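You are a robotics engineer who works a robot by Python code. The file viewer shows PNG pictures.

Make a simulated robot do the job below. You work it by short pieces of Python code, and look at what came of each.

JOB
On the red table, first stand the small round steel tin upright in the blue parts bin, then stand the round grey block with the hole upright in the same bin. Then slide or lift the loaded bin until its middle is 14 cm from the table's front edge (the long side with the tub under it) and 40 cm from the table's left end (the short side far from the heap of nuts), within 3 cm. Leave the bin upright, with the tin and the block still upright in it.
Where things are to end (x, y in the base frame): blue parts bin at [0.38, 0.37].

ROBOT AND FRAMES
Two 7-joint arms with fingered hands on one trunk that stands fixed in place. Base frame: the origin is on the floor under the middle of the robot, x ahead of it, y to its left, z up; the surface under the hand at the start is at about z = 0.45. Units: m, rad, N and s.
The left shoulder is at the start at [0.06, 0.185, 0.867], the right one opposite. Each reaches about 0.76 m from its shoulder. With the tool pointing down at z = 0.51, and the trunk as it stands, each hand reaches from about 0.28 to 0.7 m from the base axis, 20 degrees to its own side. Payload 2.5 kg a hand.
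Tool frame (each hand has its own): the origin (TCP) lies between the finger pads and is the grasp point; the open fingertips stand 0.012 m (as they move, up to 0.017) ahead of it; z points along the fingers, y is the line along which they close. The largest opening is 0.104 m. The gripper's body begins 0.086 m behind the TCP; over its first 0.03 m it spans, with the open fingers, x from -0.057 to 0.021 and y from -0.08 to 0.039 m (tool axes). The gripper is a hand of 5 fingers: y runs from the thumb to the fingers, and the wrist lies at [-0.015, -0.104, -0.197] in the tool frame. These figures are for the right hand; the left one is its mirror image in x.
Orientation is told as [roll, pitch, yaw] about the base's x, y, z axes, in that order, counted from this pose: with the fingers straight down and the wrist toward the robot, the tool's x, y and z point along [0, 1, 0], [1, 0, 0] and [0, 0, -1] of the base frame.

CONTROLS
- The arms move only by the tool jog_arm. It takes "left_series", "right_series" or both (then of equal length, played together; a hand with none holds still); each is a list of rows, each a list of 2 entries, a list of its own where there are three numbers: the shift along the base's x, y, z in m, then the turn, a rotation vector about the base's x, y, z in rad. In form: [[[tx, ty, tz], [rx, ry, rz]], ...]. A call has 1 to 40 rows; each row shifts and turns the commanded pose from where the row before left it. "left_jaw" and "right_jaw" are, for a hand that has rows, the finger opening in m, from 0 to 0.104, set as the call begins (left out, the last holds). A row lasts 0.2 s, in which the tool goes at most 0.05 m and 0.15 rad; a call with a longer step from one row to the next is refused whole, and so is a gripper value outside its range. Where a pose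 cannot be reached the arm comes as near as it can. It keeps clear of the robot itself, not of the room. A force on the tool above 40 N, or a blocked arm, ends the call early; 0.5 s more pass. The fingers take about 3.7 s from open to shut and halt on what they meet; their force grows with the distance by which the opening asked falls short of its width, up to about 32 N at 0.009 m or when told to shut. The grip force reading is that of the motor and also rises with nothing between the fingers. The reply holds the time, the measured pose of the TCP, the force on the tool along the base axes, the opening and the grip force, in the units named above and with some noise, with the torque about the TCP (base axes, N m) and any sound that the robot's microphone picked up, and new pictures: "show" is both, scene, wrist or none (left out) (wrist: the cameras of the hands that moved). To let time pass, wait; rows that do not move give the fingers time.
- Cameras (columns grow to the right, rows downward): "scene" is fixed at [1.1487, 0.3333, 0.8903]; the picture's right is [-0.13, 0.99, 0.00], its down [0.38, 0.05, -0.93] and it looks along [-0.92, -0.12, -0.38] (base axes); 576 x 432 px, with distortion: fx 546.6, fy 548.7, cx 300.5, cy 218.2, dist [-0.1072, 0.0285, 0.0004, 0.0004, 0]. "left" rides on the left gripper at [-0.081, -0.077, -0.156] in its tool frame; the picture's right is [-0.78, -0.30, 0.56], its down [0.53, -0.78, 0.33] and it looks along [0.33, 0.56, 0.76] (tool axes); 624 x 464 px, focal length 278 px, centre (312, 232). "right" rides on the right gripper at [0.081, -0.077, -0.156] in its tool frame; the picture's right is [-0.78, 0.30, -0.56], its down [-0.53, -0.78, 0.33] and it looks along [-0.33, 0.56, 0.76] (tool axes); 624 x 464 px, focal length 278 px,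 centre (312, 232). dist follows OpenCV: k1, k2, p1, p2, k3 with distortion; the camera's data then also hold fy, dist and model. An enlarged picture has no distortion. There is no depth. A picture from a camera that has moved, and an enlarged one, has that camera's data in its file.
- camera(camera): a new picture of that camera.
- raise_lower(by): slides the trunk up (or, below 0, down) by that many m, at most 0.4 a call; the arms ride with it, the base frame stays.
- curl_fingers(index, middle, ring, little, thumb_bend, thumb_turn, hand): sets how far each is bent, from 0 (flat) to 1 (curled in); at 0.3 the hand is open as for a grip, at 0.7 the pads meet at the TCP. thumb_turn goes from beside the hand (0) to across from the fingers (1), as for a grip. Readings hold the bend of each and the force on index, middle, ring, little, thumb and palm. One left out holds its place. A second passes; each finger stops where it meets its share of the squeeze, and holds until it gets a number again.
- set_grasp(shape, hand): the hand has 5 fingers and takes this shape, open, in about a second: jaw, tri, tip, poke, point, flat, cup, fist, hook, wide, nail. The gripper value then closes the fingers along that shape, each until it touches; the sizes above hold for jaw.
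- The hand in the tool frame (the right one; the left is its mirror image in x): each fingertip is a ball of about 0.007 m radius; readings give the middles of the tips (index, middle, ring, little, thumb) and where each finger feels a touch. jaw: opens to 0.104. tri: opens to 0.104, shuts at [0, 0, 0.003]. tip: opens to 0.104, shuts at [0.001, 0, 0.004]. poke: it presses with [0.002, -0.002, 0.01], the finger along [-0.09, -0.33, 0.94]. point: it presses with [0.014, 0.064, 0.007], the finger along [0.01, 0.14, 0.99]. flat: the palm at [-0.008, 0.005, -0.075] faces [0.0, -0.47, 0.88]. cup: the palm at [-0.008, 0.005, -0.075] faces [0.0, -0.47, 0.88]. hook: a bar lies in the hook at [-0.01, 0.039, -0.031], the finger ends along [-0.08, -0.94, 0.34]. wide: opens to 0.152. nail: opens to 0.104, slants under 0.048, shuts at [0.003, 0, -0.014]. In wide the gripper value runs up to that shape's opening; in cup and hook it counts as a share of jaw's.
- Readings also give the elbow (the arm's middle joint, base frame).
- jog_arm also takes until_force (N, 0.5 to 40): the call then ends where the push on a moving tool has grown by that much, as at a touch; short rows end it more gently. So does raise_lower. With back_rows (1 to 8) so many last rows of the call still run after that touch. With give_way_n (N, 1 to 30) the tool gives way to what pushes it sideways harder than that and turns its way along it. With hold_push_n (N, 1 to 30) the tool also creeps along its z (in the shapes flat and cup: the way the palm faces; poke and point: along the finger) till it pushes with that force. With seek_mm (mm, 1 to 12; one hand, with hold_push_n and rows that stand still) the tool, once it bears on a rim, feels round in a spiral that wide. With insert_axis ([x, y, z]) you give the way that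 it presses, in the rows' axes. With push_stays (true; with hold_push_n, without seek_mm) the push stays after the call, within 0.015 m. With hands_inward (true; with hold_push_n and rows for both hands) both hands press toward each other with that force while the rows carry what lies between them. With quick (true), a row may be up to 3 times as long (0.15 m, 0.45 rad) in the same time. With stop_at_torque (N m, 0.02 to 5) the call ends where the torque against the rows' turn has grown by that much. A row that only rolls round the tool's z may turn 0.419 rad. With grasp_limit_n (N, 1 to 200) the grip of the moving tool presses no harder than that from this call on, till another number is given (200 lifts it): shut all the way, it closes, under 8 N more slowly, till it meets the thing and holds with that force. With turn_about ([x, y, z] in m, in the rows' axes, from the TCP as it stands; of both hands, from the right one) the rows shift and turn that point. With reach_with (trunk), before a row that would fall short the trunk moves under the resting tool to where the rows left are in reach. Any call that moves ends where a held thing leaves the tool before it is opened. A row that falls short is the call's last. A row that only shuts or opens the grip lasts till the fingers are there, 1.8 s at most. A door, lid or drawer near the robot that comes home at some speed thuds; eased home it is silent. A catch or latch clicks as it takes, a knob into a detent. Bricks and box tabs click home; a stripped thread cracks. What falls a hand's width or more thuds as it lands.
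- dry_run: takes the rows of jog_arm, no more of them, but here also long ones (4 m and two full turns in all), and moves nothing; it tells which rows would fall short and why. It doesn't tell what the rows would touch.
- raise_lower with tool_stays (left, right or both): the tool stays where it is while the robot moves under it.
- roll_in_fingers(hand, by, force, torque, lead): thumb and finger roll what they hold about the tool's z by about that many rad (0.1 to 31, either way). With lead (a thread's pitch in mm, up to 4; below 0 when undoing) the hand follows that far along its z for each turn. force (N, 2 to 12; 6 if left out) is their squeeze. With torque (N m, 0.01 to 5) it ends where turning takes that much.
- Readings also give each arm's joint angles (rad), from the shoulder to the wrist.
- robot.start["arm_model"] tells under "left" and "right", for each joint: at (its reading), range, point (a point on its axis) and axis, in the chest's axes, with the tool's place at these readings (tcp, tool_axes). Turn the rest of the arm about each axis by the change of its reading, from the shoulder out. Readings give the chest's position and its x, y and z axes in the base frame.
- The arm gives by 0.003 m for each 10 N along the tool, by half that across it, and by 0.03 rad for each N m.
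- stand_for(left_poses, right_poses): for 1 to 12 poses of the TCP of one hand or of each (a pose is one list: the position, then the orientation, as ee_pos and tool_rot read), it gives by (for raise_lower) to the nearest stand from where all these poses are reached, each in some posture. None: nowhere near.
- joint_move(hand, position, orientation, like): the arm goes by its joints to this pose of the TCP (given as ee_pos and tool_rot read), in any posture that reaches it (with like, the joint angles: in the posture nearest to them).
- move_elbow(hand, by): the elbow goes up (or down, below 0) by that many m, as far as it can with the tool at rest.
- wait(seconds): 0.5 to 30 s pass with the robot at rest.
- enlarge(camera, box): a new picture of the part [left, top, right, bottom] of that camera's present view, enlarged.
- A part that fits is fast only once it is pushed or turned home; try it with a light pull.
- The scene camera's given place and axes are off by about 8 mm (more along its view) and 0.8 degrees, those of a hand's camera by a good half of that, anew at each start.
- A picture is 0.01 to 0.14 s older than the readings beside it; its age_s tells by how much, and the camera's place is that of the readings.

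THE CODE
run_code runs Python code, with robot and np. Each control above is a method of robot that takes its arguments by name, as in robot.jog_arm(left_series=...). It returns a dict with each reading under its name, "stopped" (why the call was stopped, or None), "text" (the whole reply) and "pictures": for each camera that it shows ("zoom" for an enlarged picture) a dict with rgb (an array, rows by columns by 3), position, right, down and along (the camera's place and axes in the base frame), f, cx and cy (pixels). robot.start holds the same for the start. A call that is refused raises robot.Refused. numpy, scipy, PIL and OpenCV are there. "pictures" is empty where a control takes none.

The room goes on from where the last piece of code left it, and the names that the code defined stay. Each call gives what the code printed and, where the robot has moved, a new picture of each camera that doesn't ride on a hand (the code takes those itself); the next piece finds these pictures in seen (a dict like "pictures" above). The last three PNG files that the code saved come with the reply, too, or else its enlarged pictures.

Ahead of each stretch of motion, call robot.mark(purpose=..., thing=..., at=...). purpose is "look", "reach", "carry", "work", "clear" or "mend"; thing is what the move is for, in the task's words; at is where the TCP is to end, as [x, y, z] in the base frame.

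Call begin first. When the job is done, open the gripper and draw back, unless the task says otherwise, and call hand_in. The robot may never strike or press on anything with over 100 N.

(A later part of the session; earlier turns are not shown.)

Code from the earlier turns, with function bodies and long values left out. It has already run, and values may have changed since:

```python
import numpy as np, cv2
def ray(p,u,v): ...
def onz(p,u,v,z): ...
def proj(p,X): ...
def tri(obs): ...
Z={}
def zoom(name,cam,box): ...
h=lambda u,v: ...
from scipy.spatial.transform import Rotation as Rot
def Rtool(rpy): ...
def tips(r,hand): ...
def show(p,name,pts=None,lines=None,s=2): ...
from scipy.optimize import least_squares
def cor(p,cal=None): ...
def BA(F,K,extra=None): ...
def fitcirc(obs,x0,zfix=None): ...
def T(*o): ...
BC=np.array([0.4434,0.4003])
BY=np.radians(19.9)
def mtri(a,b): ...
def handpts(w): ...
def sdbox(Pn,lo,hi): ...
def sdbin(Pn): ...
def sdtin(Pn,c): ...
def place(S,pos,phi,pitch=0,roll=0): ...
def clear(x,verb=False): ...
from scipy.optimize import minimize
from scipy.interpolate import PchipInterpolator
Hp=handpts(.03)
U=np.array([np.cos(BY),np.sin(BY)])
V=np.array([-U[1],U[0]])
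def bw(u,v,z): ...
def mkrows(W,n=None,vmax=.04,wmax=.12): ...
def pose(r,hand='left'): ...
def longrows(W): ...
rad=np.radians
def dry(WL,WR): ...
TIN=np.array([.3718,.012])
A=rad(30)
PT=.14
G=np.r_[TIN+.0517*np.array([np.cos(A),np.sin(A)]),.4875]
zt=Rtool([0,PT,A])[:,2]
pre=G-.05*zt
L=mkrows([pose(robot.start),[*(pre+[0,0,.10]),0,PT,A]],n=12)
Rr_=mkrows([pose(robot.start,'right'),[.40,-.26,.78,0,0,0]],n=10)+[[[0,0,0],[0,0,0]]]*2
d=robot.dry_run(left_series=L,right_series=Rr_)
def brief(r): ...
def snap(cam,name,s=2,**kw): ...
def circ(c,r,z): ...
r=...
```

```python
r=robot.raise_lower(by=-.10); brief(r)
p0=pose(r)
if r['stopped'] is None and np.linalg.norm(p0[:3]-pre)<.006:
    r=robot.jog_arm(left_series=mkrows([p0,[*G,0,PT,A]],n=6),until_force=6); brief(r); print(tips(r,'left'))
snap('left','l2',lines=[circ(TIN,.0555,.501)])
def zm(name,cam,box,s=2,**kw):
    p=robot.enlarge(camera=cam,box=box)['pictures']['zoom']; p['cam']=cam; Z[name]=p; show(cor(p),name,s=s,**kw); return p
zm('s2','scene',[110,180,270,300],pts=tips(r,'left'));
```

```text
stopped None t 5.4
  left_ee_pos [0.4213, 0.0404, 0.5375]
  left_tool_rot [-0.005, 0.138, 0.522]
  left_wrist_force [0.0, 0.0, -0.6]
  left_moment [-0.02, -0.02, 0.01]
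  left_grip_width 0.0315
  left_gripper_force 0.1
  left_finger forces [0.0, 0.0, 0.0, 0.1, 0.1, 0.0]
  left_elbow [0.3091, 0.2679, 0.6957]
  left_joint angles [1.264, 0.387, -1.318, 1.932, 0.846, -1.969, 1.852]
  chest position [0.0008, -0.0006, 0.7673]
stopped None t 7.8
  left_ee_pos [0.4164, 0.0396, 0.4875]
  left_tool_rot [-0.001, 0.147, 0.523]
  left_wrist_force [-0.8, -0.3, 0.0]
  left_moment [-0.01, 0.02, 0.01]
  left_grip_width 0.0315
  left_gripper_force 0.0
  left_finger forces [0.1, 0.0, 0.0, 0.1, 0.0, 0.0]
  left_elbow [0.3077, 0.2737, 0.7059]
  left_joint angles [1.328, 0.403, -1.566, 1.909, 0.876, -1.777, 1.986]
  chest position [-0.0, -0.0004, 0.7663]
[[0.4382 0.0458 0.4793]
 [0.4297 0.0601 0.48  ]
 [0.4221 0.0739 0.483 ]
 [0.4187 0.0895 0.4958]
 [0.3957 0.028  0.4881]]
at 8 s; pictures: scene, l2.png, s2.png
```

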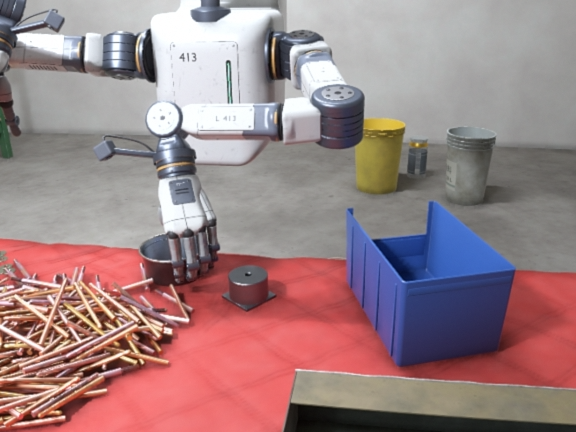

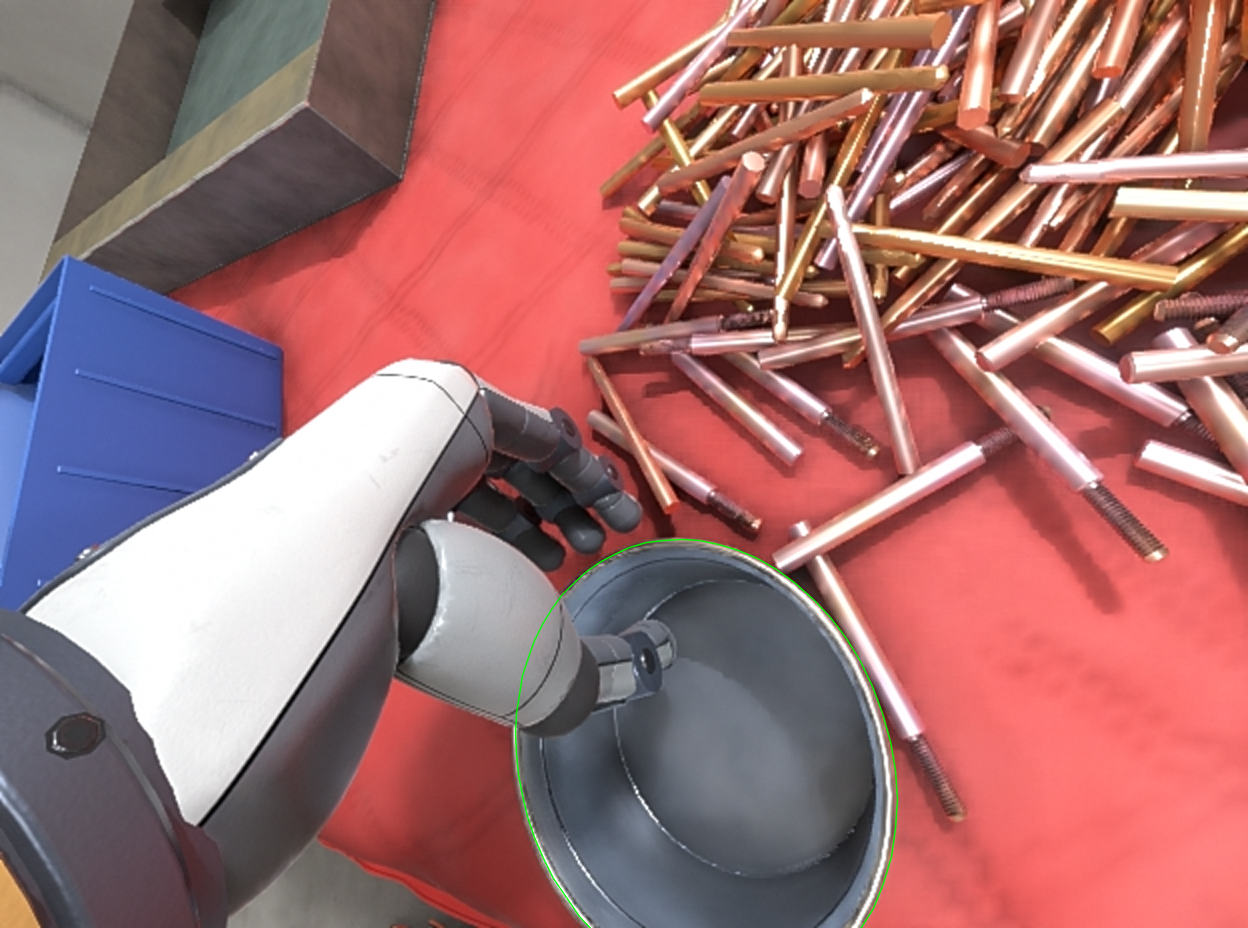

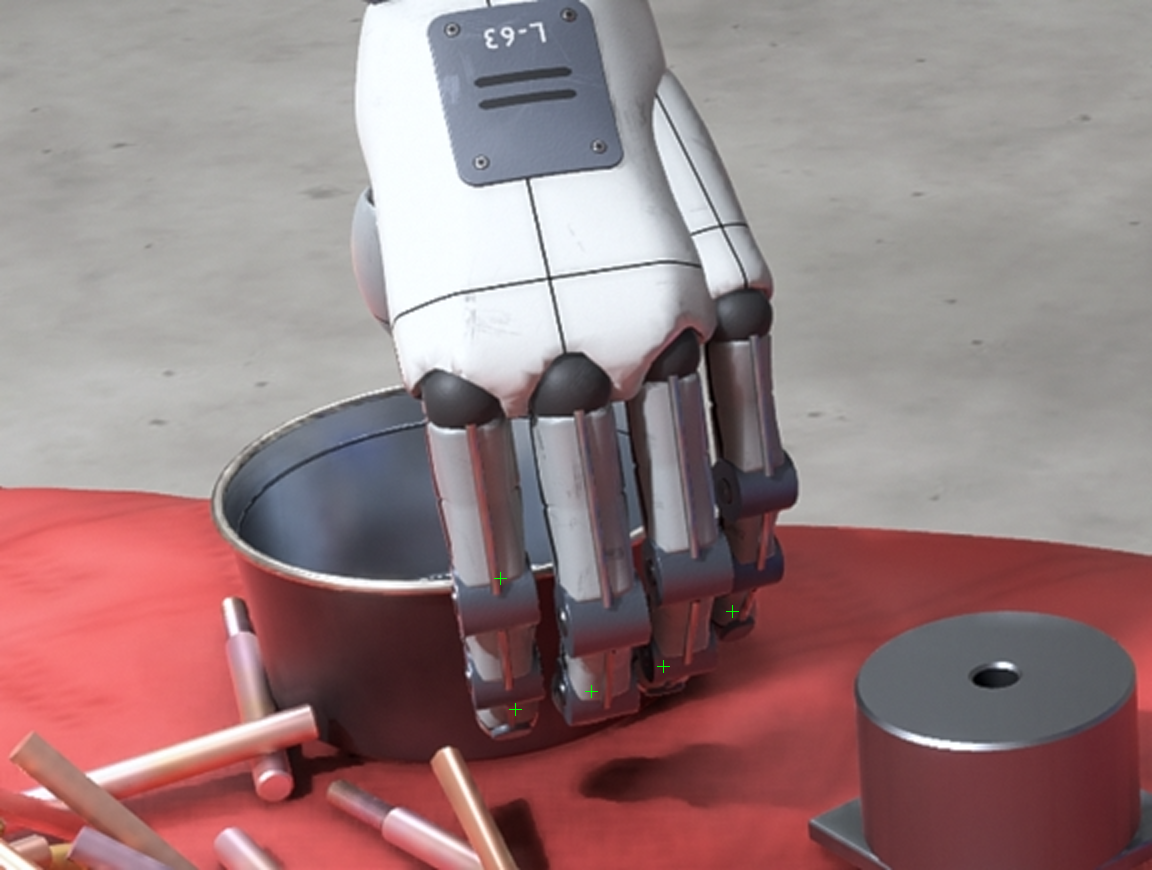

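```python
ZR=[[0,0,0],[0,0,0]]
r=robot.jog_arm(left_series=[ZR],left_jaw=0.0); brief(r); print(r['text'])
snap('left','l3',lines=[circ(TIN,.0555,.501)]); zm('s3','scene',[110,180,270,300],lines=[circ(TIN,.0555,.501)]);
```

```text
stopped None t 9.9
  left_ee_pos [0.4163, 0.0397, 0.4873]
  left_tool_rot [-0.001, 0.146, 0.523]
  left_wrist_force [0.8, -0.5, -0.2]
  left_moment [0.02, -0.04, -0.02]
  left_grip_width 0.0
  left_gripper_force 32.2
  left_finger forces [19.3, 7.4, 0.5, 0.1, 27.3, 0.0]
  left_elbow [0.3077, 0.2737, 0.7059]
  left_joint angles [1.328, 0.401, -1.566, 1.909, 0.876, -1.777, 1.986]
  chest position [-0.0, -0.0004, 0.7663]
  left_mean force [-0.06, -0.05, -0.15]
  left_touch [[-0.0053, 0.0001, 0.0034], [0.011, -0.0014, 0.0032], [0.0254, -0.0062, -0.0002], None, [0.0, -0.0036, 0.0013]]
  right_mean force [-0.01, 0.17, 0.04]
time_s: 9.9
left_ee_pos: [0.4163, 0.0397, 0.4873]
left_tool_rot: [-0.001, 0.146, 0.523]
left_wrist_force: [0.8, -0.5, -0.2]
left_mean force: [-0.06, -0.05, -0.15]
left_moment: [0.02, -0.04, -0.02]
left_grip_width: 0.0
left_gripper_force: 32.2
left_shape: jaw
left_bend: [0.7, 0.71, 0.72, 0.72, 0.68, 1.0]
left_finger forces: [19.3, 7.4, 0.5, 0.1, 27.3, 0.0]
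left_fingertips: [[-0.0057, 0.0039, 0.0035], [0.0142, 0.0041, 0.0021], [0.0274, 0.0009, 0.0002], [0.0428, 0.002, -0.0123], [-0.0001, -0.0075, 0.0023]]
left_touch: [[-0.0053, 0.0001, 0.0034], [0.011, -0.0014, 0.0032], [0.0254, -0.0062, -0.0002], -, [0.0, -0.0036, 0.0013]]
left_joint angles: [1.328, 0.401, -1.566, 1.909, 0.876, -1.777, 1.986]
left_elbow: [0.3077, 0.2737, 0.7059]
right_ee_pos: [0.3998, -0.2595, 0.6787]
right_tool_rot: [-0.002, 0.0, -0.002]
right_wrist_force: [0.6, -0.5, -0.4]
right_mean force: [-0.01, 0.17, 0.04]
right_moment: [-0.02, 0.0, -0.02]
right_grip_width: 0.1039
right_gripper_force: 0.0
right_shape: jaw
right_bend: [0.3, 0.3, 0.3, 0.3, 0.3, 0.97]
right_finger forces: [0.0, 0.0, 0.1, 0.1, 0.1, 0.0]
right_fingertips: [[0.0056, 0.0585, 0.0028], [-0.0101, 0.0589, 0.0044], [-0.0286, 0.0589, 0.0001], [-0.0426, 0.0574, -0.0187], [-0.0003, -0.0585, 0.0022]]
right_joint angles: [1.918, 1.403, -1.473, 2.206, -1.73, 1.443, -2.328]
right_elbow: [0.118, -0.449, 0.7931]
left joints allow a turn about the tool's z of: [4.363, -1.396]
trunk travel left (down, up): [-0.162, 0.778]
chest position: [-0.0, -0.0004, 0.7663]
chest axes: [[1.0, 0.0, 0.0], [0.0, 1.0, 0.0], [0.0, 0.0, 1.0]]
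at 10 s; pictures: scene, l3.png, s3.png
```

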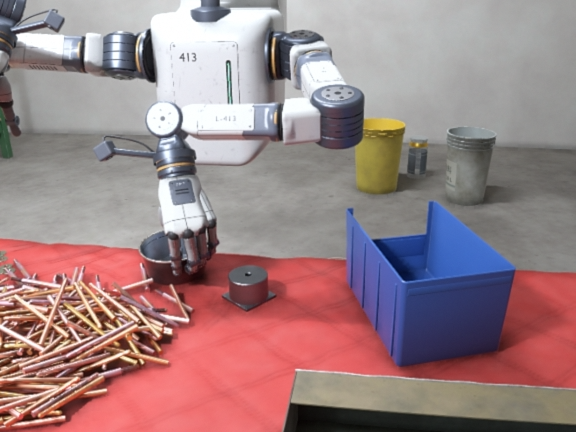

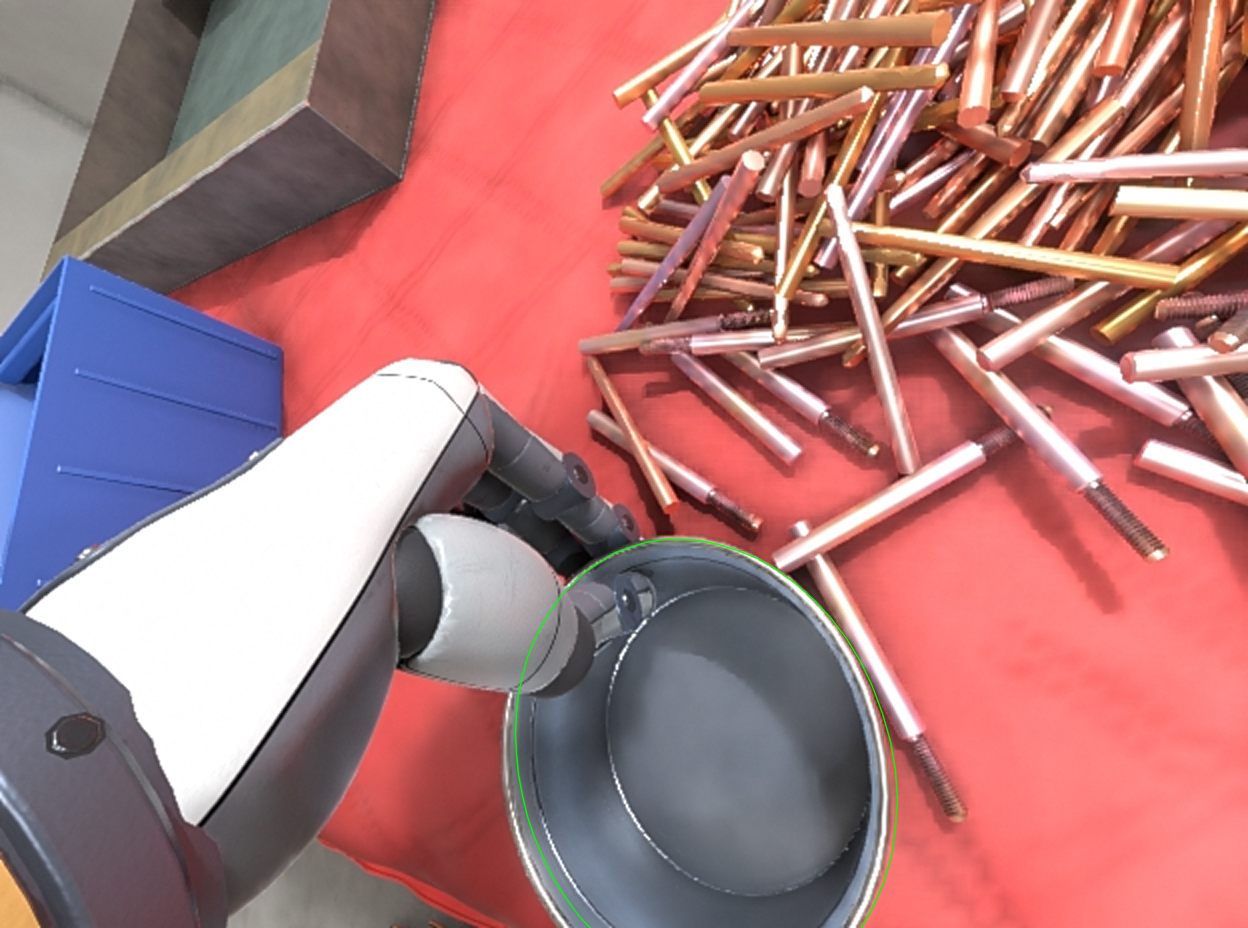

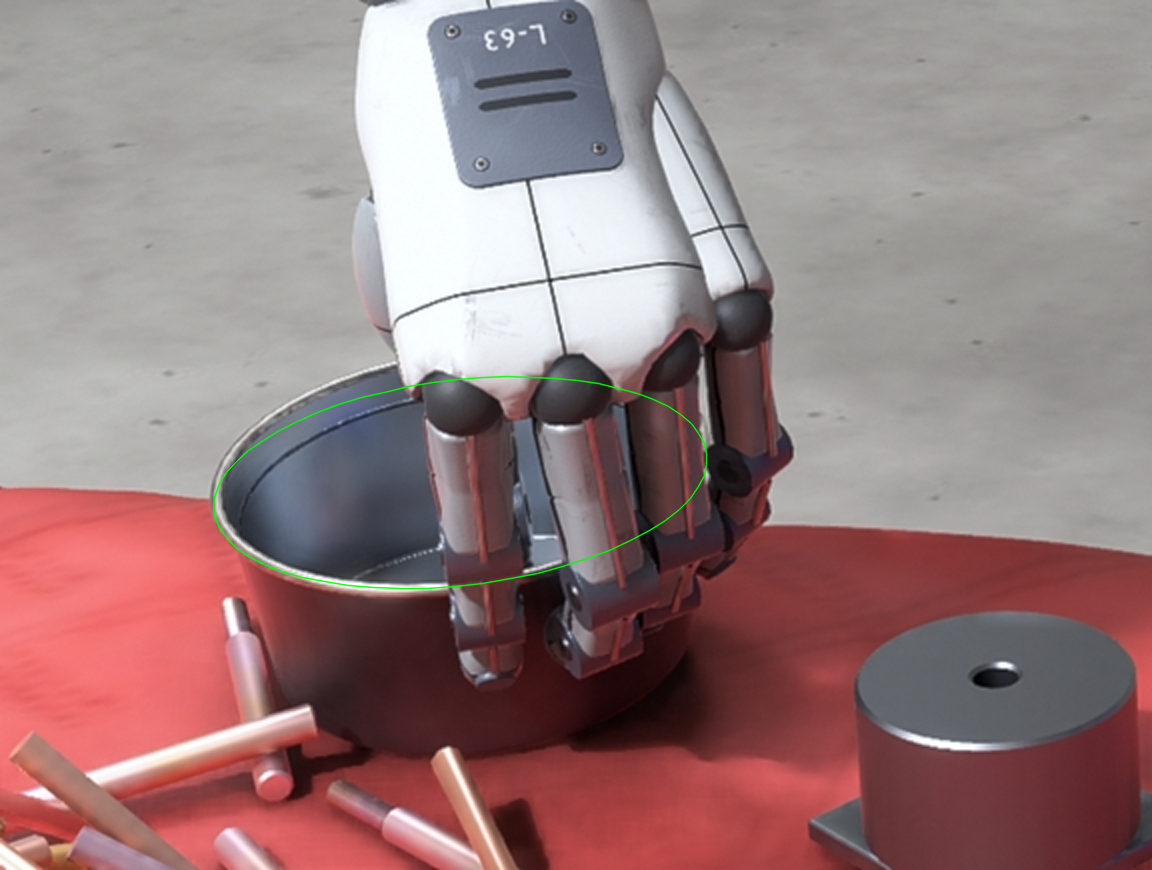

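```python
A2=rad(4); tc=bw(-.045,0,0)[:2]; PL=np.r_[tc+.053*np.array([np.cos(A2),np.sin(A2)]),.491]
p0=pose(r)
L=mkrows([p0,[p0[0]-.002,p0[1]+.003,.53,0,PT,A],[.42,.10,.62,0,PT,rad(24)],[.435,.22,.648,0,PT,rad(14)],[*PL[:2],.64,0,PT,A2]],vmax=.035)
d=robot.dry_run(left_series=L); print(len(L),d['text'])
if 'every row is in reach' in d['text']:
    robot.mark(purpose='carry',thing='small round steel tin',at=PL.tolist())
    r=robot.jog_arm(left_series=L); brief(r)
    binrim=lambda: [bw(a*.1155,b*.0735,.5753) for a,b in[(1,1),(1,-1),(-1,-1),(-1,1),(1,1)]]
    snap('left','l4',lines=[binrim()]); zm('s4','scene',[320,110,540,275],lines=[binrim()]);
```

```text
15 every row is in reach
left fingertips at the last pose, as now bent (base frame): [[0.459, 0.382, 0.635], [0.458, 0.402, 0.636], [0.453, 0.415, 0.64], [0.456, 0.431, 0.653], [0.448, 0.387, 0.639]]
stopped None t 13.4
  left_ee_pos [0.4552, 0.3881, 0.6406]
  left_tool_rot [0.003, 0.13, 0.077]
  left_wrist_force [0.7, 0.5, -1.3]
  left_moment [0.01, -0.02, -0.04]
  left_grip_width 0.0
  left_gripper_force 31.5
  left_finger forces [20.8, 8.0, 0.9, 0.0, 28.9, 0.0]
  left_elbow [0.1302, 0.4473, 0.7802]
  left_joint angles [1.663, 1.379, -1.386, 1.649, 1.435, -1.36, 0.346]
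  chest position [-0.0002, -0.0013, 0.768]
  left_touch [[-0.0064, 0.0, 0.0039], [0.0107, -0.002, 0.0019], [0.0252, -0.008, -0.0017], None, [-0.0003, -0.0026, 0.0022]]
at 13 s; pictures: scene, l4.png, s4.png
```

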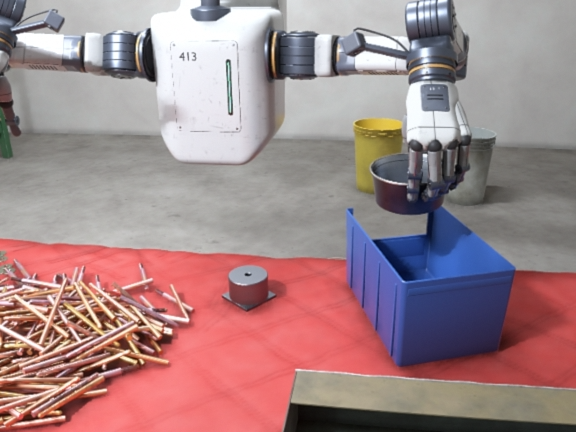

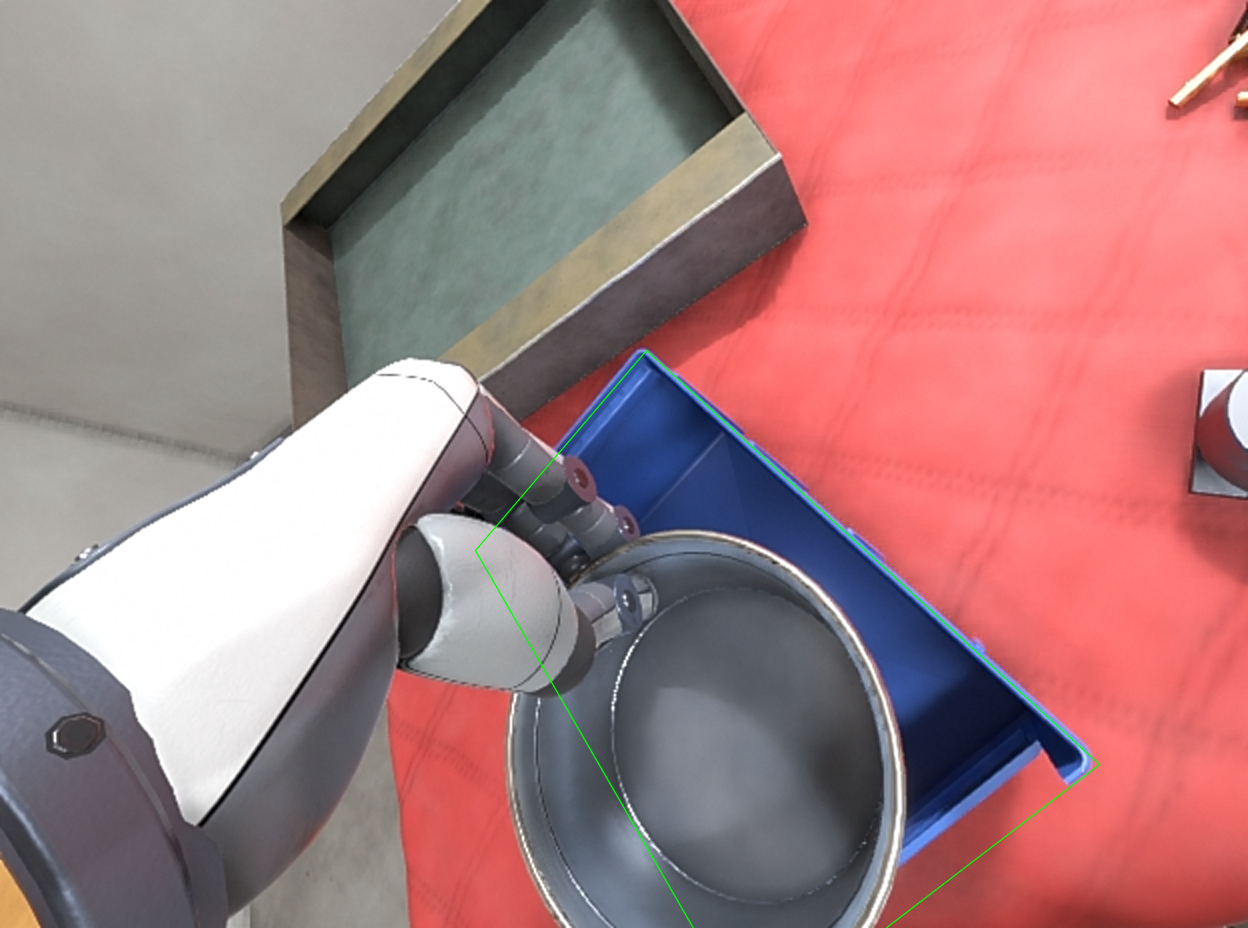

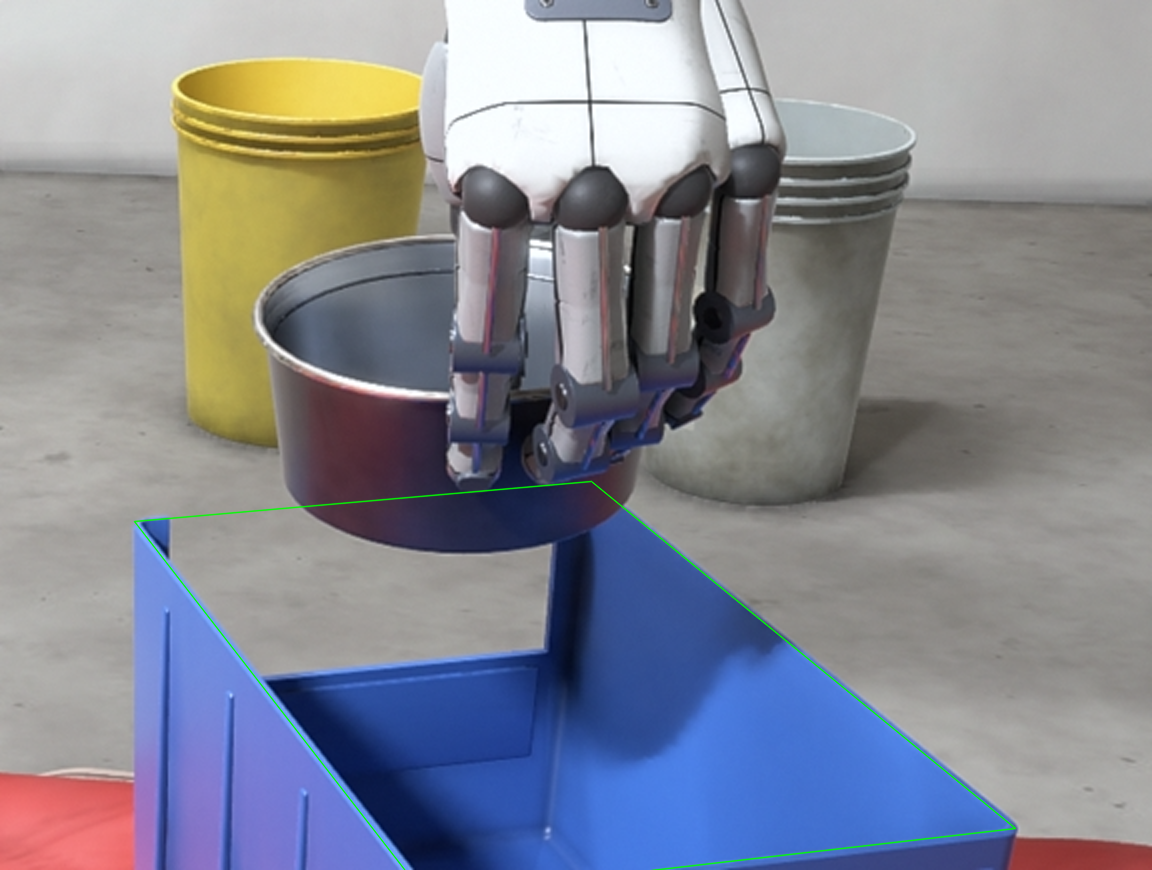

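```python
def fitcyl(obs,x0,free=(0,1,2,3,4)):
    # obs: (pic, radius, offset along axis, pixels); x = centre xyz, tilt rx, ry
    x0=np.array(x0,float);free=list(free)
    def res(y):
        x=x0.copy();x[free]=y; Rm=Rot.from_rotvec([x[3],x[4],0]).as_matrix(); R=[]
        for p,rr,dz,pts in obs:
            q=cor(p); t=np.linspace(0,2*np.pi,1440,endpoint=False); C=x[:3]+np.c_[rr*np.cos(t),rr*np.sin(t),t*0+dz]@Rm.T; Uv=proj(q,C); d=np.linalg.norm(C.mean(0)-q['position'])
            for uv in pts:
                uv=h(*uv); i=np.argmin(np.linalg.norm(Uv-uv,axis=1)); Tt=Uv[(i+1)%1440]-Uv[i-1]; n=np.array([-Tt[1],Tt[0]])/np.linalg.norm(Tt); R.append((Uv[i]-uv)@n/p['f']*d*1000)
        return R
    s=least_squares(res,x0[free]); x=x0.copy();x[free]=s.x; return x,np.round(s.fun,1)
x,e=fitcyl([(Z['l4'],.0558,0,[(695,530),(620,546),(790,562),(870,655),(907,790),(885,912),(506,760),(540,895)]),
 (Z['l4'],.0463,-.048,[(612,720),(630,640),(720,589),(660,853),(770,902),(860,857)]),
 (Z['s4'],.0558,0,[(254,320),(300,262),(400,237),(320,384),(420,402)]),
 (Z['s4'],.0475,-.05,[(470,553),(370,540),(570,538)])],[.40,.385,.655,0,0])
print(x,e); print('uv',(x[:2]-BC)@U,(x[:2]-BC)@V)
p0=pose(r); Rt=Rtool(p0[3:]); tin_t=Rt.T@(x[:3]-p0[:3]); ax_t=Rt.T@Rot.from_rotvec([x[3],x[4],0]).apply([0,0,1]); print(tin_t,ax_t)
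Rn=Rot.from_rotvec([-x[3],-x[4],0])*Rot.from_euler('xyz',p0[3:]); e_n=Rn.as_euler('xyz'); print(e_n)
for yaw in (-4,0,4,8):
    e2=np.r_[e_n[:2],rad(yaw)]; pp=bw(-.045,0,.504)-Rtool(e2)@tin_t
    uv=[(pp[:2]-BC)@U,(pp[:2]-BC)@V,pp[2]]; c=sdbin(place(Hp,uv,e2[2]-BY,pitch=e2[1],roll=e2[0]))-Hp[:,3]; print(yaw,pp,c.min(),Hp[c.argmin()])
l4=cor(Z['l4'])
for q,z in [((1040,742),.519),((905,842),.519),((1022,716),.49),((906,815),.49)]:
    w=onz(l4,*h(*q),z); print('lip',(w[:2]-BC)@U,(w[:2]-BC)@V)
```

```text
[0.4054 0.3803 0.6594 0.0665 0.1021] [ 0.1  0.2  0.3  1.   0.4 -0.6  0.3  0.1  0.2 -2.5 -0.5  0.6  0.4 -1.6
  0.6 -0.3  0.4 -1.8 -1.6  1.   1.5  0.6]
uv -0.0425597812710627 -0.0058678104711360505
[-0.0039 -0.0523 -0.0121] [-0.0709 -0.033  -0.9969]
[-0.071  0.033  0.071]
-4 [0.453  0.3844 0.4899] 0.021782662338479405 [-0.008   0.0285 -0.0259  0.0105]
0 [0.4529 0.388  0.4899] 0.018514509353623077 [ 0.04   -0.0146 -0.0976  0.0174]
4 [0.4526 0.3916 0.4899] 0.014888481191947408 [ 0.04   -0.0146 -0.0976  0.0174]
8 [0.452  0.3952 0.4899] 0.01110334078605615 [ 0.043  -0.0057 -0.0907  0.0158]
lip -0.1121444414882548 -0.06303764369434758
lip -0.11029461979863367 0.004324381169363484
lip -0.1061834939323909 -0.06424105072326967
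lip -0.10745528253848294 0.004245462262816831
at 13 s; pictures: none, as the robot has not moved
```

```python
e2=np.array([-.065,.04,0.0]); PL=bw(-.043,0,.504)-Rtool(e2)@tin_t; print(PL)
robot.mark(purpose='carry',thing='small round steel tin',at=PL.tolist())
L=mkrows([p0,[*PL[:2],.595,*e2],[*PL[:2],.506,*e2]],vmax=.022,wmax=.06)
r=robot.jog_arm(left_series=L); brief(r)
if r['stopped'] is None and np.linalg.norm(r['left_wrist_force'])<3:
    r=robot.jog_arm(left_series=[[[0,0,-.003],[0,0,0]]]*8,until_force=2.5); brief(r)
snap('left','l5',lines=[binrim(),circ(bw(-.043,0,0),.0555,.504)]); zm('s5','scene',[320,170,540,335],lines=[binrim(),circ(bw(-.043,0,0),.0555,.504)]);
```

```text
[0.4547 0.3888 0.4896]
stopped None t 15.6
  left_ee_pos [0.4548, 0.3877, 0.5039]
  left_tool_rot [-0.063, 0.049, -0.002]
  left_wrist_force [-0.1, 0.5, -0.7]
  left_moment [-0.01, -0.01, -0.02]
  left_grip_width 0.0
  left_gripper_force 32.0
  left_finger forces [20.3, 7.9, 2.0, 0.0, 29.0, 0.0]
  left_elbow [0.1084, 0.45, 0.7581]
  left_joint angles [1.332, 1.463, -1.536, 1.681, 1.415, -0.778, 0.297]
  chest position [-0.0002, -0.0013, 0.7681]
  left_touch [[-0.0058, -0.0009, 0.005], [0.0093, -0.0017, 0.0021], [0.0253, -0.0064, -0.0008], None, [0.0008, -0.0031, 0.0015]]
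stopped stopped in row 7 (left hand): the force on the tool changed by as much as was asked; the commanded pose now lies on the row's line, as far along as the tool got t 17.5
  left_ee_pos [0.4551, 0.3885, 0.4909]
  left_tool_rot [-0.061, 0.049, -0.002]
  left_wrist_force [0.4, -0.2, 1.0]
  left_moment [0.02, 0.01, 0.02]
  left_grip_width 0.0
  left_gripper_force 31.8
  left_finger forces [20.2, 8.1, 1.3, 0.0, 29.3, 0.1]
  left_elbow [0.1073, 0.4494, 0.7559]
  left_joint angles [1.302, 1.45, -1.546, 1.665, 1.407, -0.74, 0.297]
  chest position [-0.0002, -0.0013, 0.768]
  left_touch [[-0.0069, -0.0011, 0.0035], [0.0088, -0.0014, 0.0033], [0.0249, -0.007, -0.0009], None, [-0.0009, -0.0033, 0.0026]]
at 18 s; pictures: scene, l5.png, s5.png
```

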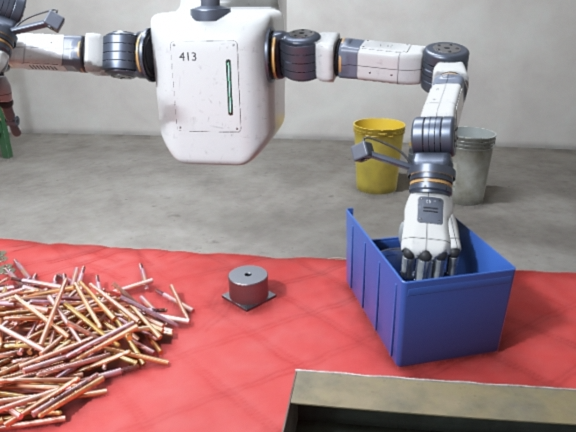

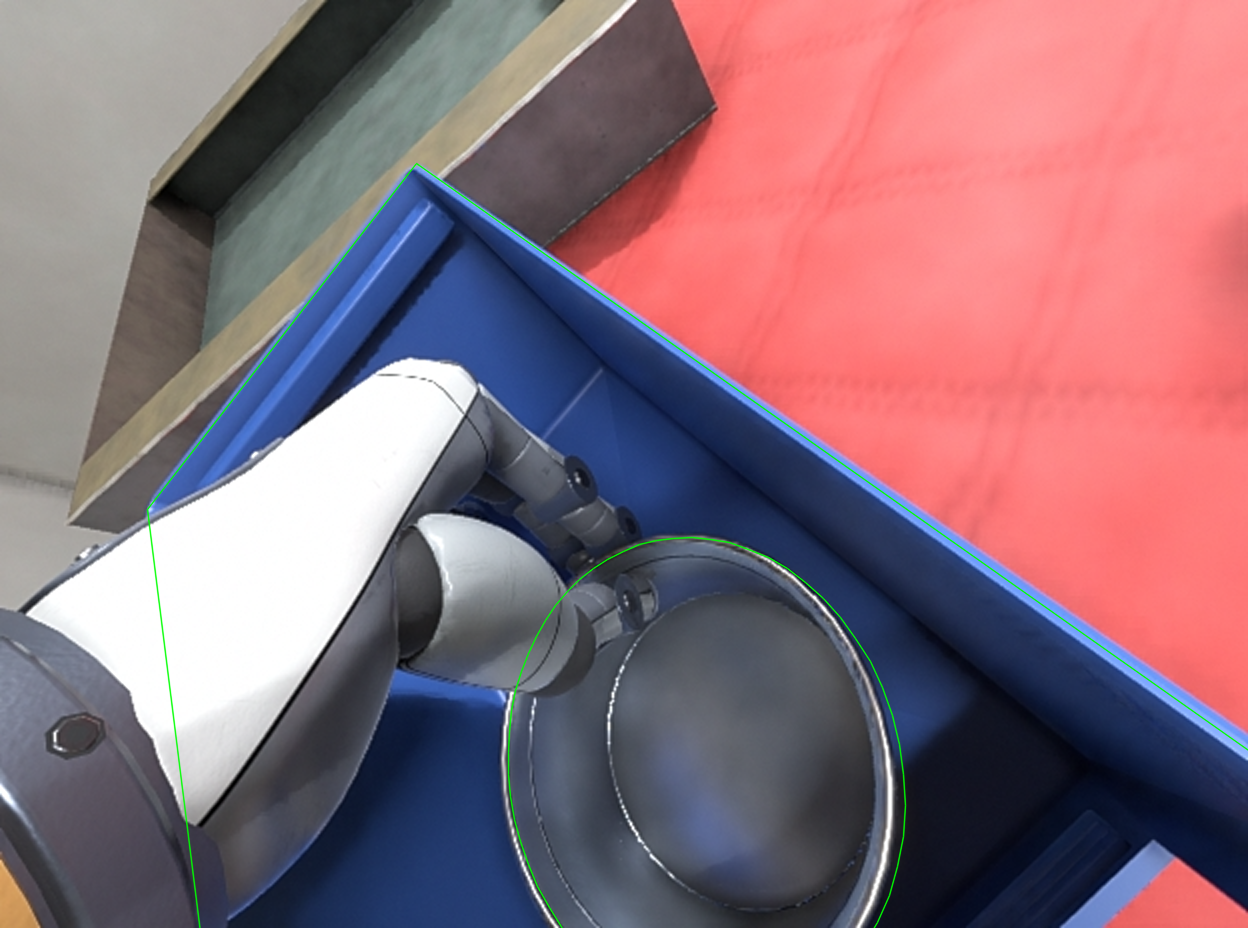

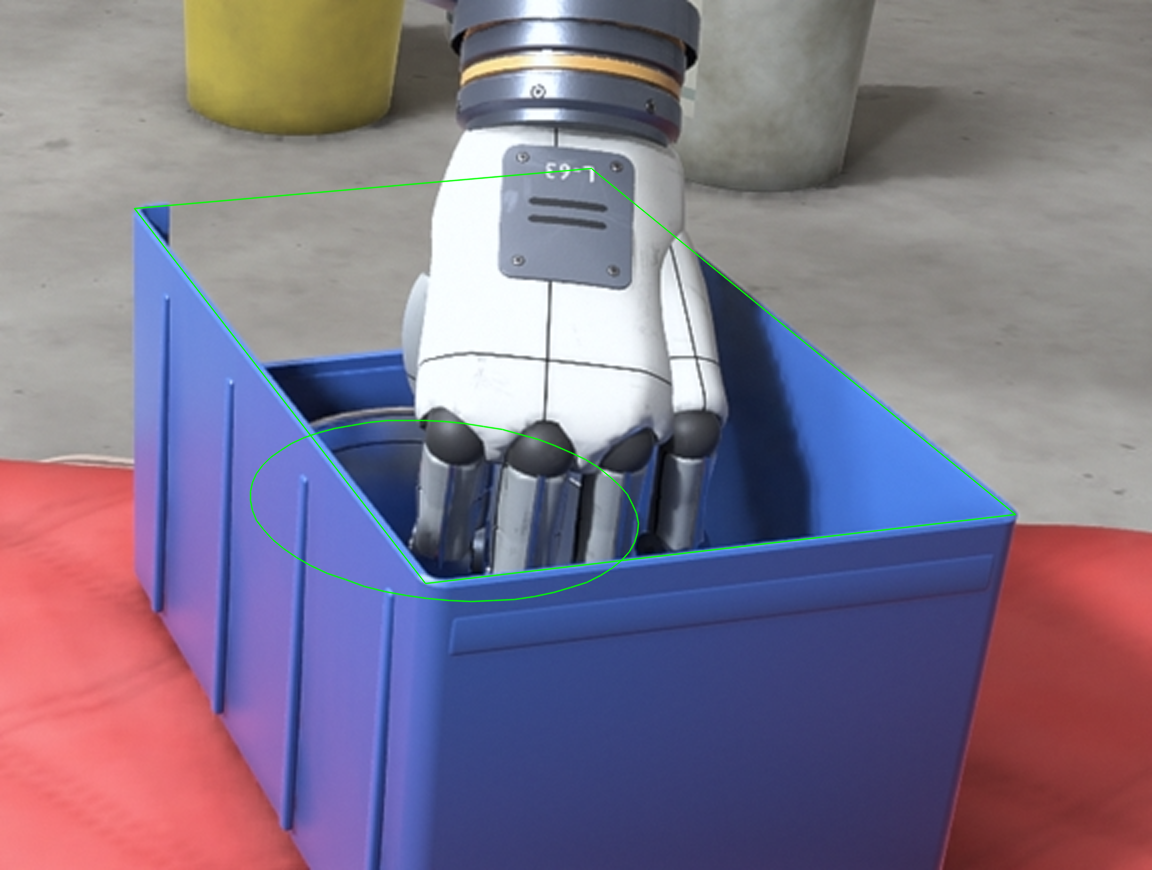

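```python
p0=pose(r); BLK=np.array([.4312,.1506]); AB=rad(11)
GB=np.r_[BLK,.480]-.005*Rtool([0,0,AB])[:,0]
up=np.array([p0[0],p0[1],.60,0,0,0])
d=robot.dry_run(left_series=longrows([p0,up,[.44,.28,.61,0,0,rad(5)],[*GB[:2],.535,0,0,AB],[*GB,0,0,AB],[.44,.2,.63,0,0,rad(25)],[*bw(.056,-.011,.63),0,0,rad(68)],[*bw(.056,-.011,.478),0,0,rad(68)]])); print(d['text'])
robot.mark(purpose='clear',thing='small round steel tin',at=up[:3].tolist())
r=robot.jog_arm(left_series=[ZR],left_jaw=.026); brief(r)
if max(r['left_finger forces'])<.6:
    r=robot.jog_arm(left_series=mkrows([pose(r),[p0[0],p0[1],.53,*p0[3:]],up],vmax=.03)); brief(r)
    snap('left','l6',lines=[binrim(),circ(bw(-.043,0,0),.0555,.504)])
    if r['stopped'] is None and 'every row is in reach' in d['text']:
        robot.mark(purpose='reach',thing='round grey block with the hole',at=GB.tolist())
        r=robot.jog_arm(left_series=mkrows([pose(r),[.448,.34,.616,0,0,rad(2)],[.438,.22,.608,0,0,rad(7)],[*GB[:2],.535,0,0,AB]],vmax=.035),left_jaw=.084); brief(r)
        snap('left','l7',lines=[circ(BLK,.03,.4903)])
```

```text
every row is in reach
left fingertips at the last pose, as now bent (base frame): [[0.506, 0.409, 0.474], [0.491, 0.416, 0.475], [0.473, 0.417, 0.479], [0.46, 0.427, 0.491], [0.496, 0.401, 0.476]]
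stopped None t 18.8
  left_ee_pos [0.4552, 0.3883, 0.4908]
  left_tool_rot [-0.062, 0.051, -0.003]
  left_wrist_force [0.0, -0.7, -0.9]
  left_moment [-0.02, 0.02, 0.0]
  left_grip_width 0.0275
  left_gripper_force 0.1
  left_finger forces [0.0, 0.1, 0.0, 0.1, 0.1, 0.0]
  left_elbow [0.1073, 0.4494, 0.7559]
  left_joint angles [1.3, 1.45, -1.546, 1.663, 1.408, -0.74, 0.295]
  chest position [-0.0002, -0.0013, 0.768]
  left_mean force [0.13, 0.06, 0.46]
  right_mean force [-0.12, 0.24, -0.02]
stopped None t 20.5
  left_ee_pos [0.453, 0.3888, 0.6008]
  left_tool_rot [-0.004, -0.008, 0.0]
  left_wrist_force [0.2, 0.7, -0.2]
  left_moment [0.01, 0.01, -0.01]
  left_grip_width 0.0266
  left_gripper_force 0.2
  left_finger forces [0.1, 0.0, 0.1, 0.0, 0.0, 0.1]
  left_elbow [0.0902, 0.4527, 0.7684]
  left_joint angles [1.463, 1.522, -1.351, 1.792, 1.405, -1.052, 0.312]
  chest position [-0.0002, -0.0013, 0.768]
stopped None t 22.8
  left_ee_pos [0.4323, 0.1442, 0.5342]
  left_tool_rot [0.003, -0.001, 0.19]
  left_wrist_force [0.5, 1.2, -0.4]
  left_moment [-0.02, 0.02, -0.03]
  left_grip_width 0.0845
  left_gripper_force 0.0
  left_finger forces [0.0, 0.1, 0.0, 0.0, 0.0, 0.1]
  left_elbow [0.2432, 0.3845, 0.7389]
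  left_joint angles [1.395, 0.901, -1.522, 2.208, 0.785, -1.525, 1.511]
  chest position [-0.0002, -0.0013, 0.768]
at 23 s; pictures: scene, l6.png, l7.png
```

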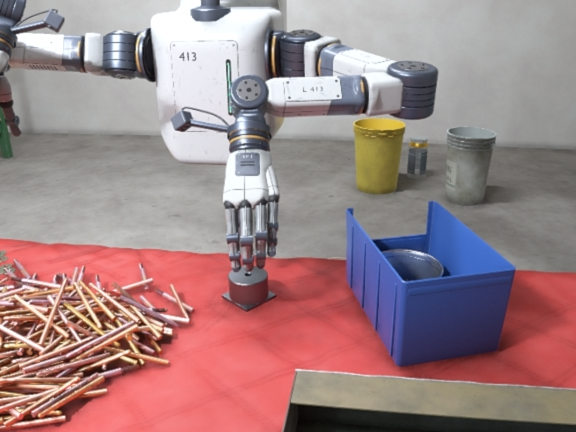

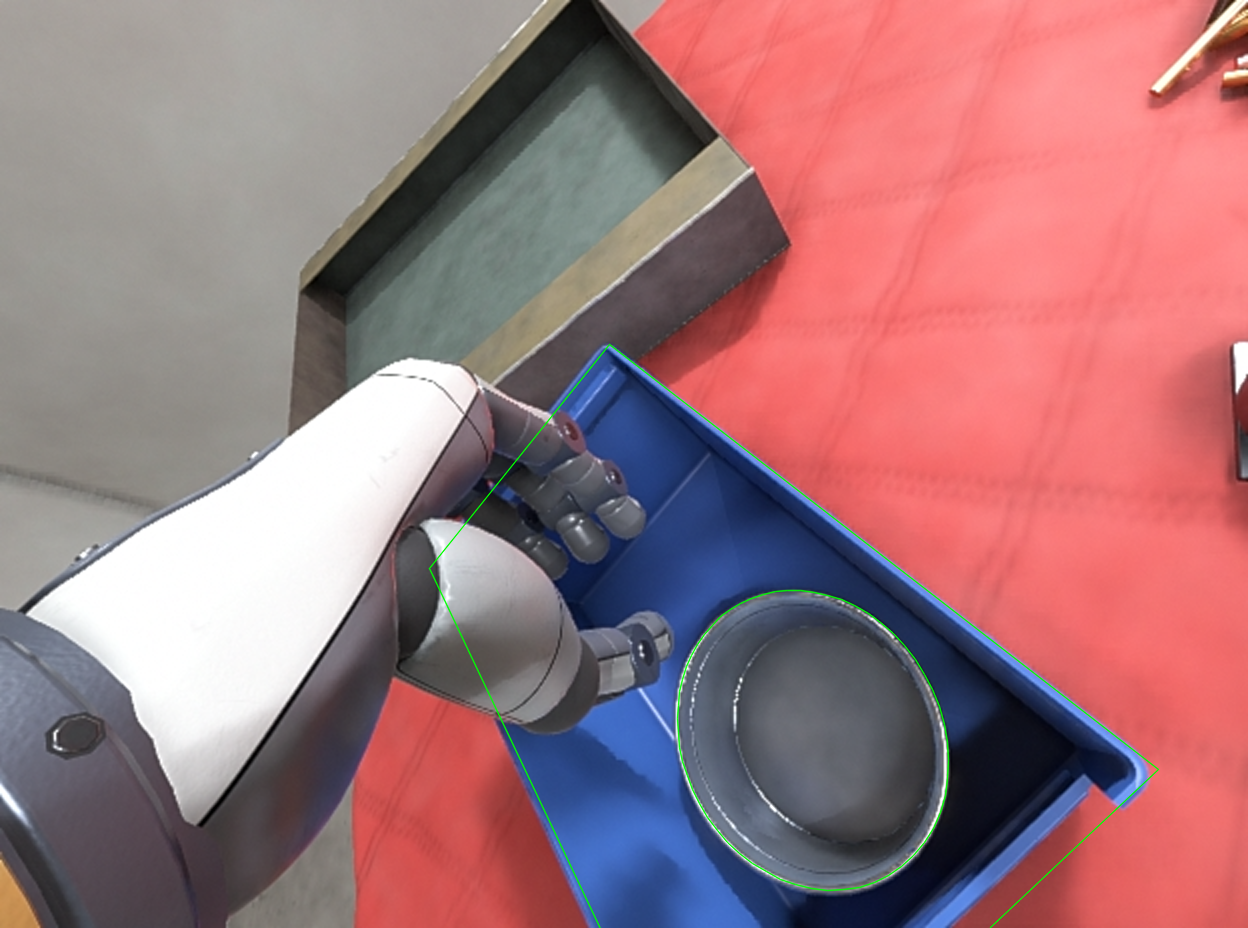

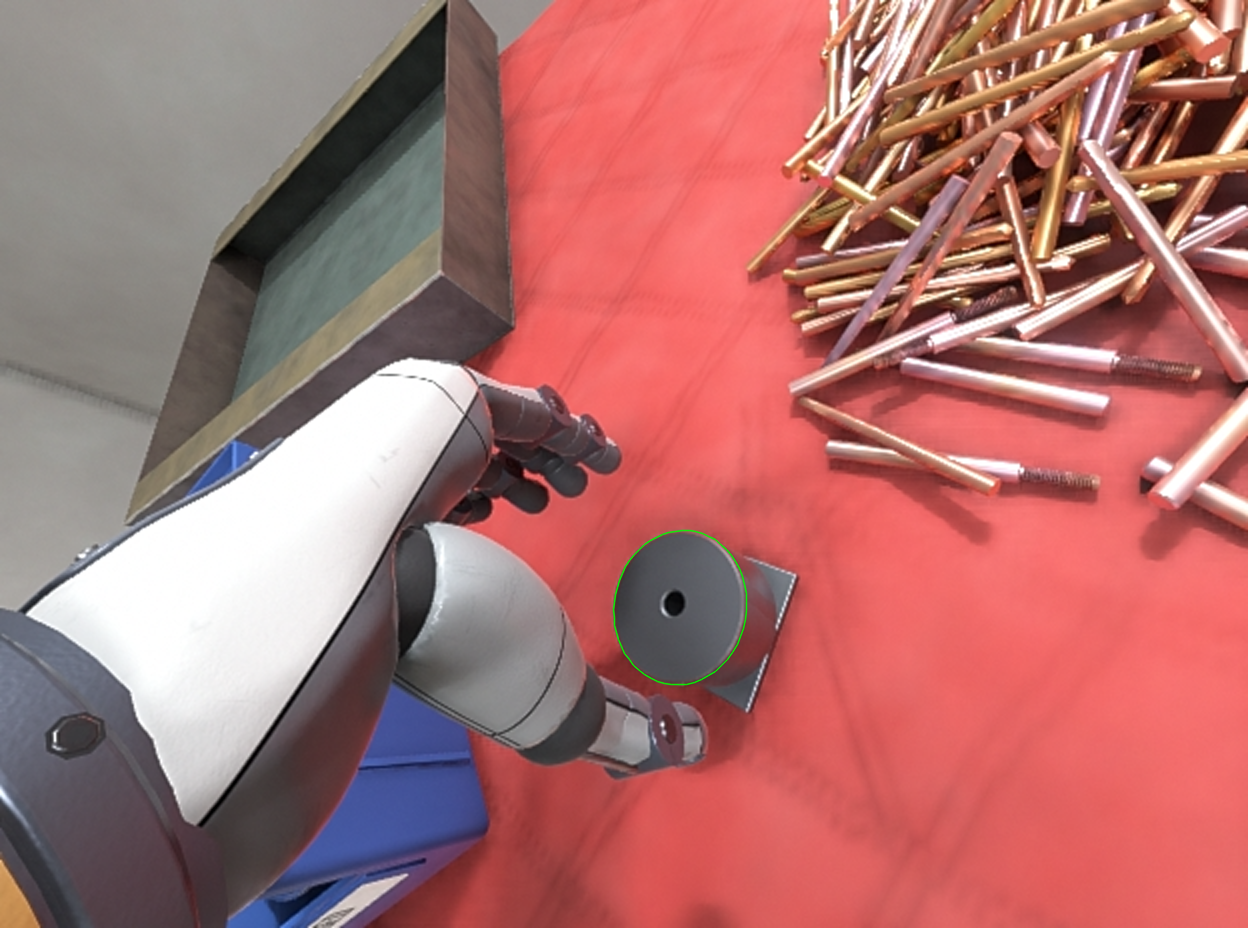

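```python
r=robot.jog_arm(left_series=mkrows([pose(r),[*GB,0,0,AB]],n=6)); brief(r); print(tips(r,'left'))
if r['stopped'] is None and max(r['left_finger forces'])<.8:
    r=robot.jog_arm(left_series=[ZR],left_jaw=0.0); brief(r); print(r['left_fingertips'],r['left_bend'])
snap('left','l8',lines=[circ(BLK,.03,.4903)]); zm('s8','scene',[170,200,330,320],lines=[circ(BLK,.03,.4903)]);
```

```text
stopped None t 24.4
  left_ee_pos [0.4337, 0.1467, 0.4797]
  left_tool_rot [0.0, 0.003, 0.19]
  left_wrist_force [0.9, -0.6, -0.4]
  left_moment [-0.02, 0.01, 0.01]
  left_grip_width 0.0845
  left_gripper_force 0.1
  left_finger forces [0.0, 0.1, 0.1, 0.0, 0.1, 0.1]
  left_elbow [0.2387, 0.3834, 0.7086]
  left_joint angles [1.262, 0.894, -1.588, 2.154, 0.618, -1.422, 1.553]
  chest position [-0.0002, -0.0013, 0.7681]
[[0.4821 0.15   0.4761]
 [0.4797 0.1664 0.4761]
 [0.4773 0.1836 0.4786]
 [0.4746 0.1984 0.4951]
 [0.3846 0.1369 0.4773]]
stopped None t 26.5
  left_ee_pos [0.4334, 0.1459, 0.4796]
  left_tool_rot [-0.003, 0.004, 0.186]
  left_wrist_force [-2.4, -0.4, -0.1]
  left_moment [-0.01, 0.03, -0.07]
  left_grip_width 0.0441
  left_gripper_force 32.2
  left_finger forces [14.8, 11.1, 2.4, 0.1, 31.1, 0.0]
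  left_elbow [0.2387, 0.3834, 0.7086]
  left_joint angles [1.26, 0.895, -1.588, 2.155, 0.618, -1.419, 1.55]
  chest position [-0.0002, -0.0013, 0.7681]
  left_mean force [-0.6, -0.35, 0.03]
  left_touch [[-0.0052, 0.0277, 0.0046], [0.0118, 0.0296, 0.0043], [0.0249, 0.0235, 0.0003], None, [-0.0012, -0.0277, 0.0031]]
  right_mean force [-0.08, -0.13, -0.01]
[[-0.0069, 0.0317, 0.0045], [0.0126, 0.0341, 0.0043], [0.028, 0.0275, 0.0002], [0.0421, 0.0277, -0.012], [0.0003, -0.0334, 0.0029]] [0.51, 0.49, 0.55, 0.56, 0.55, 1.0]
at 26 s; pictures: scene, l8.png, s8.png
```

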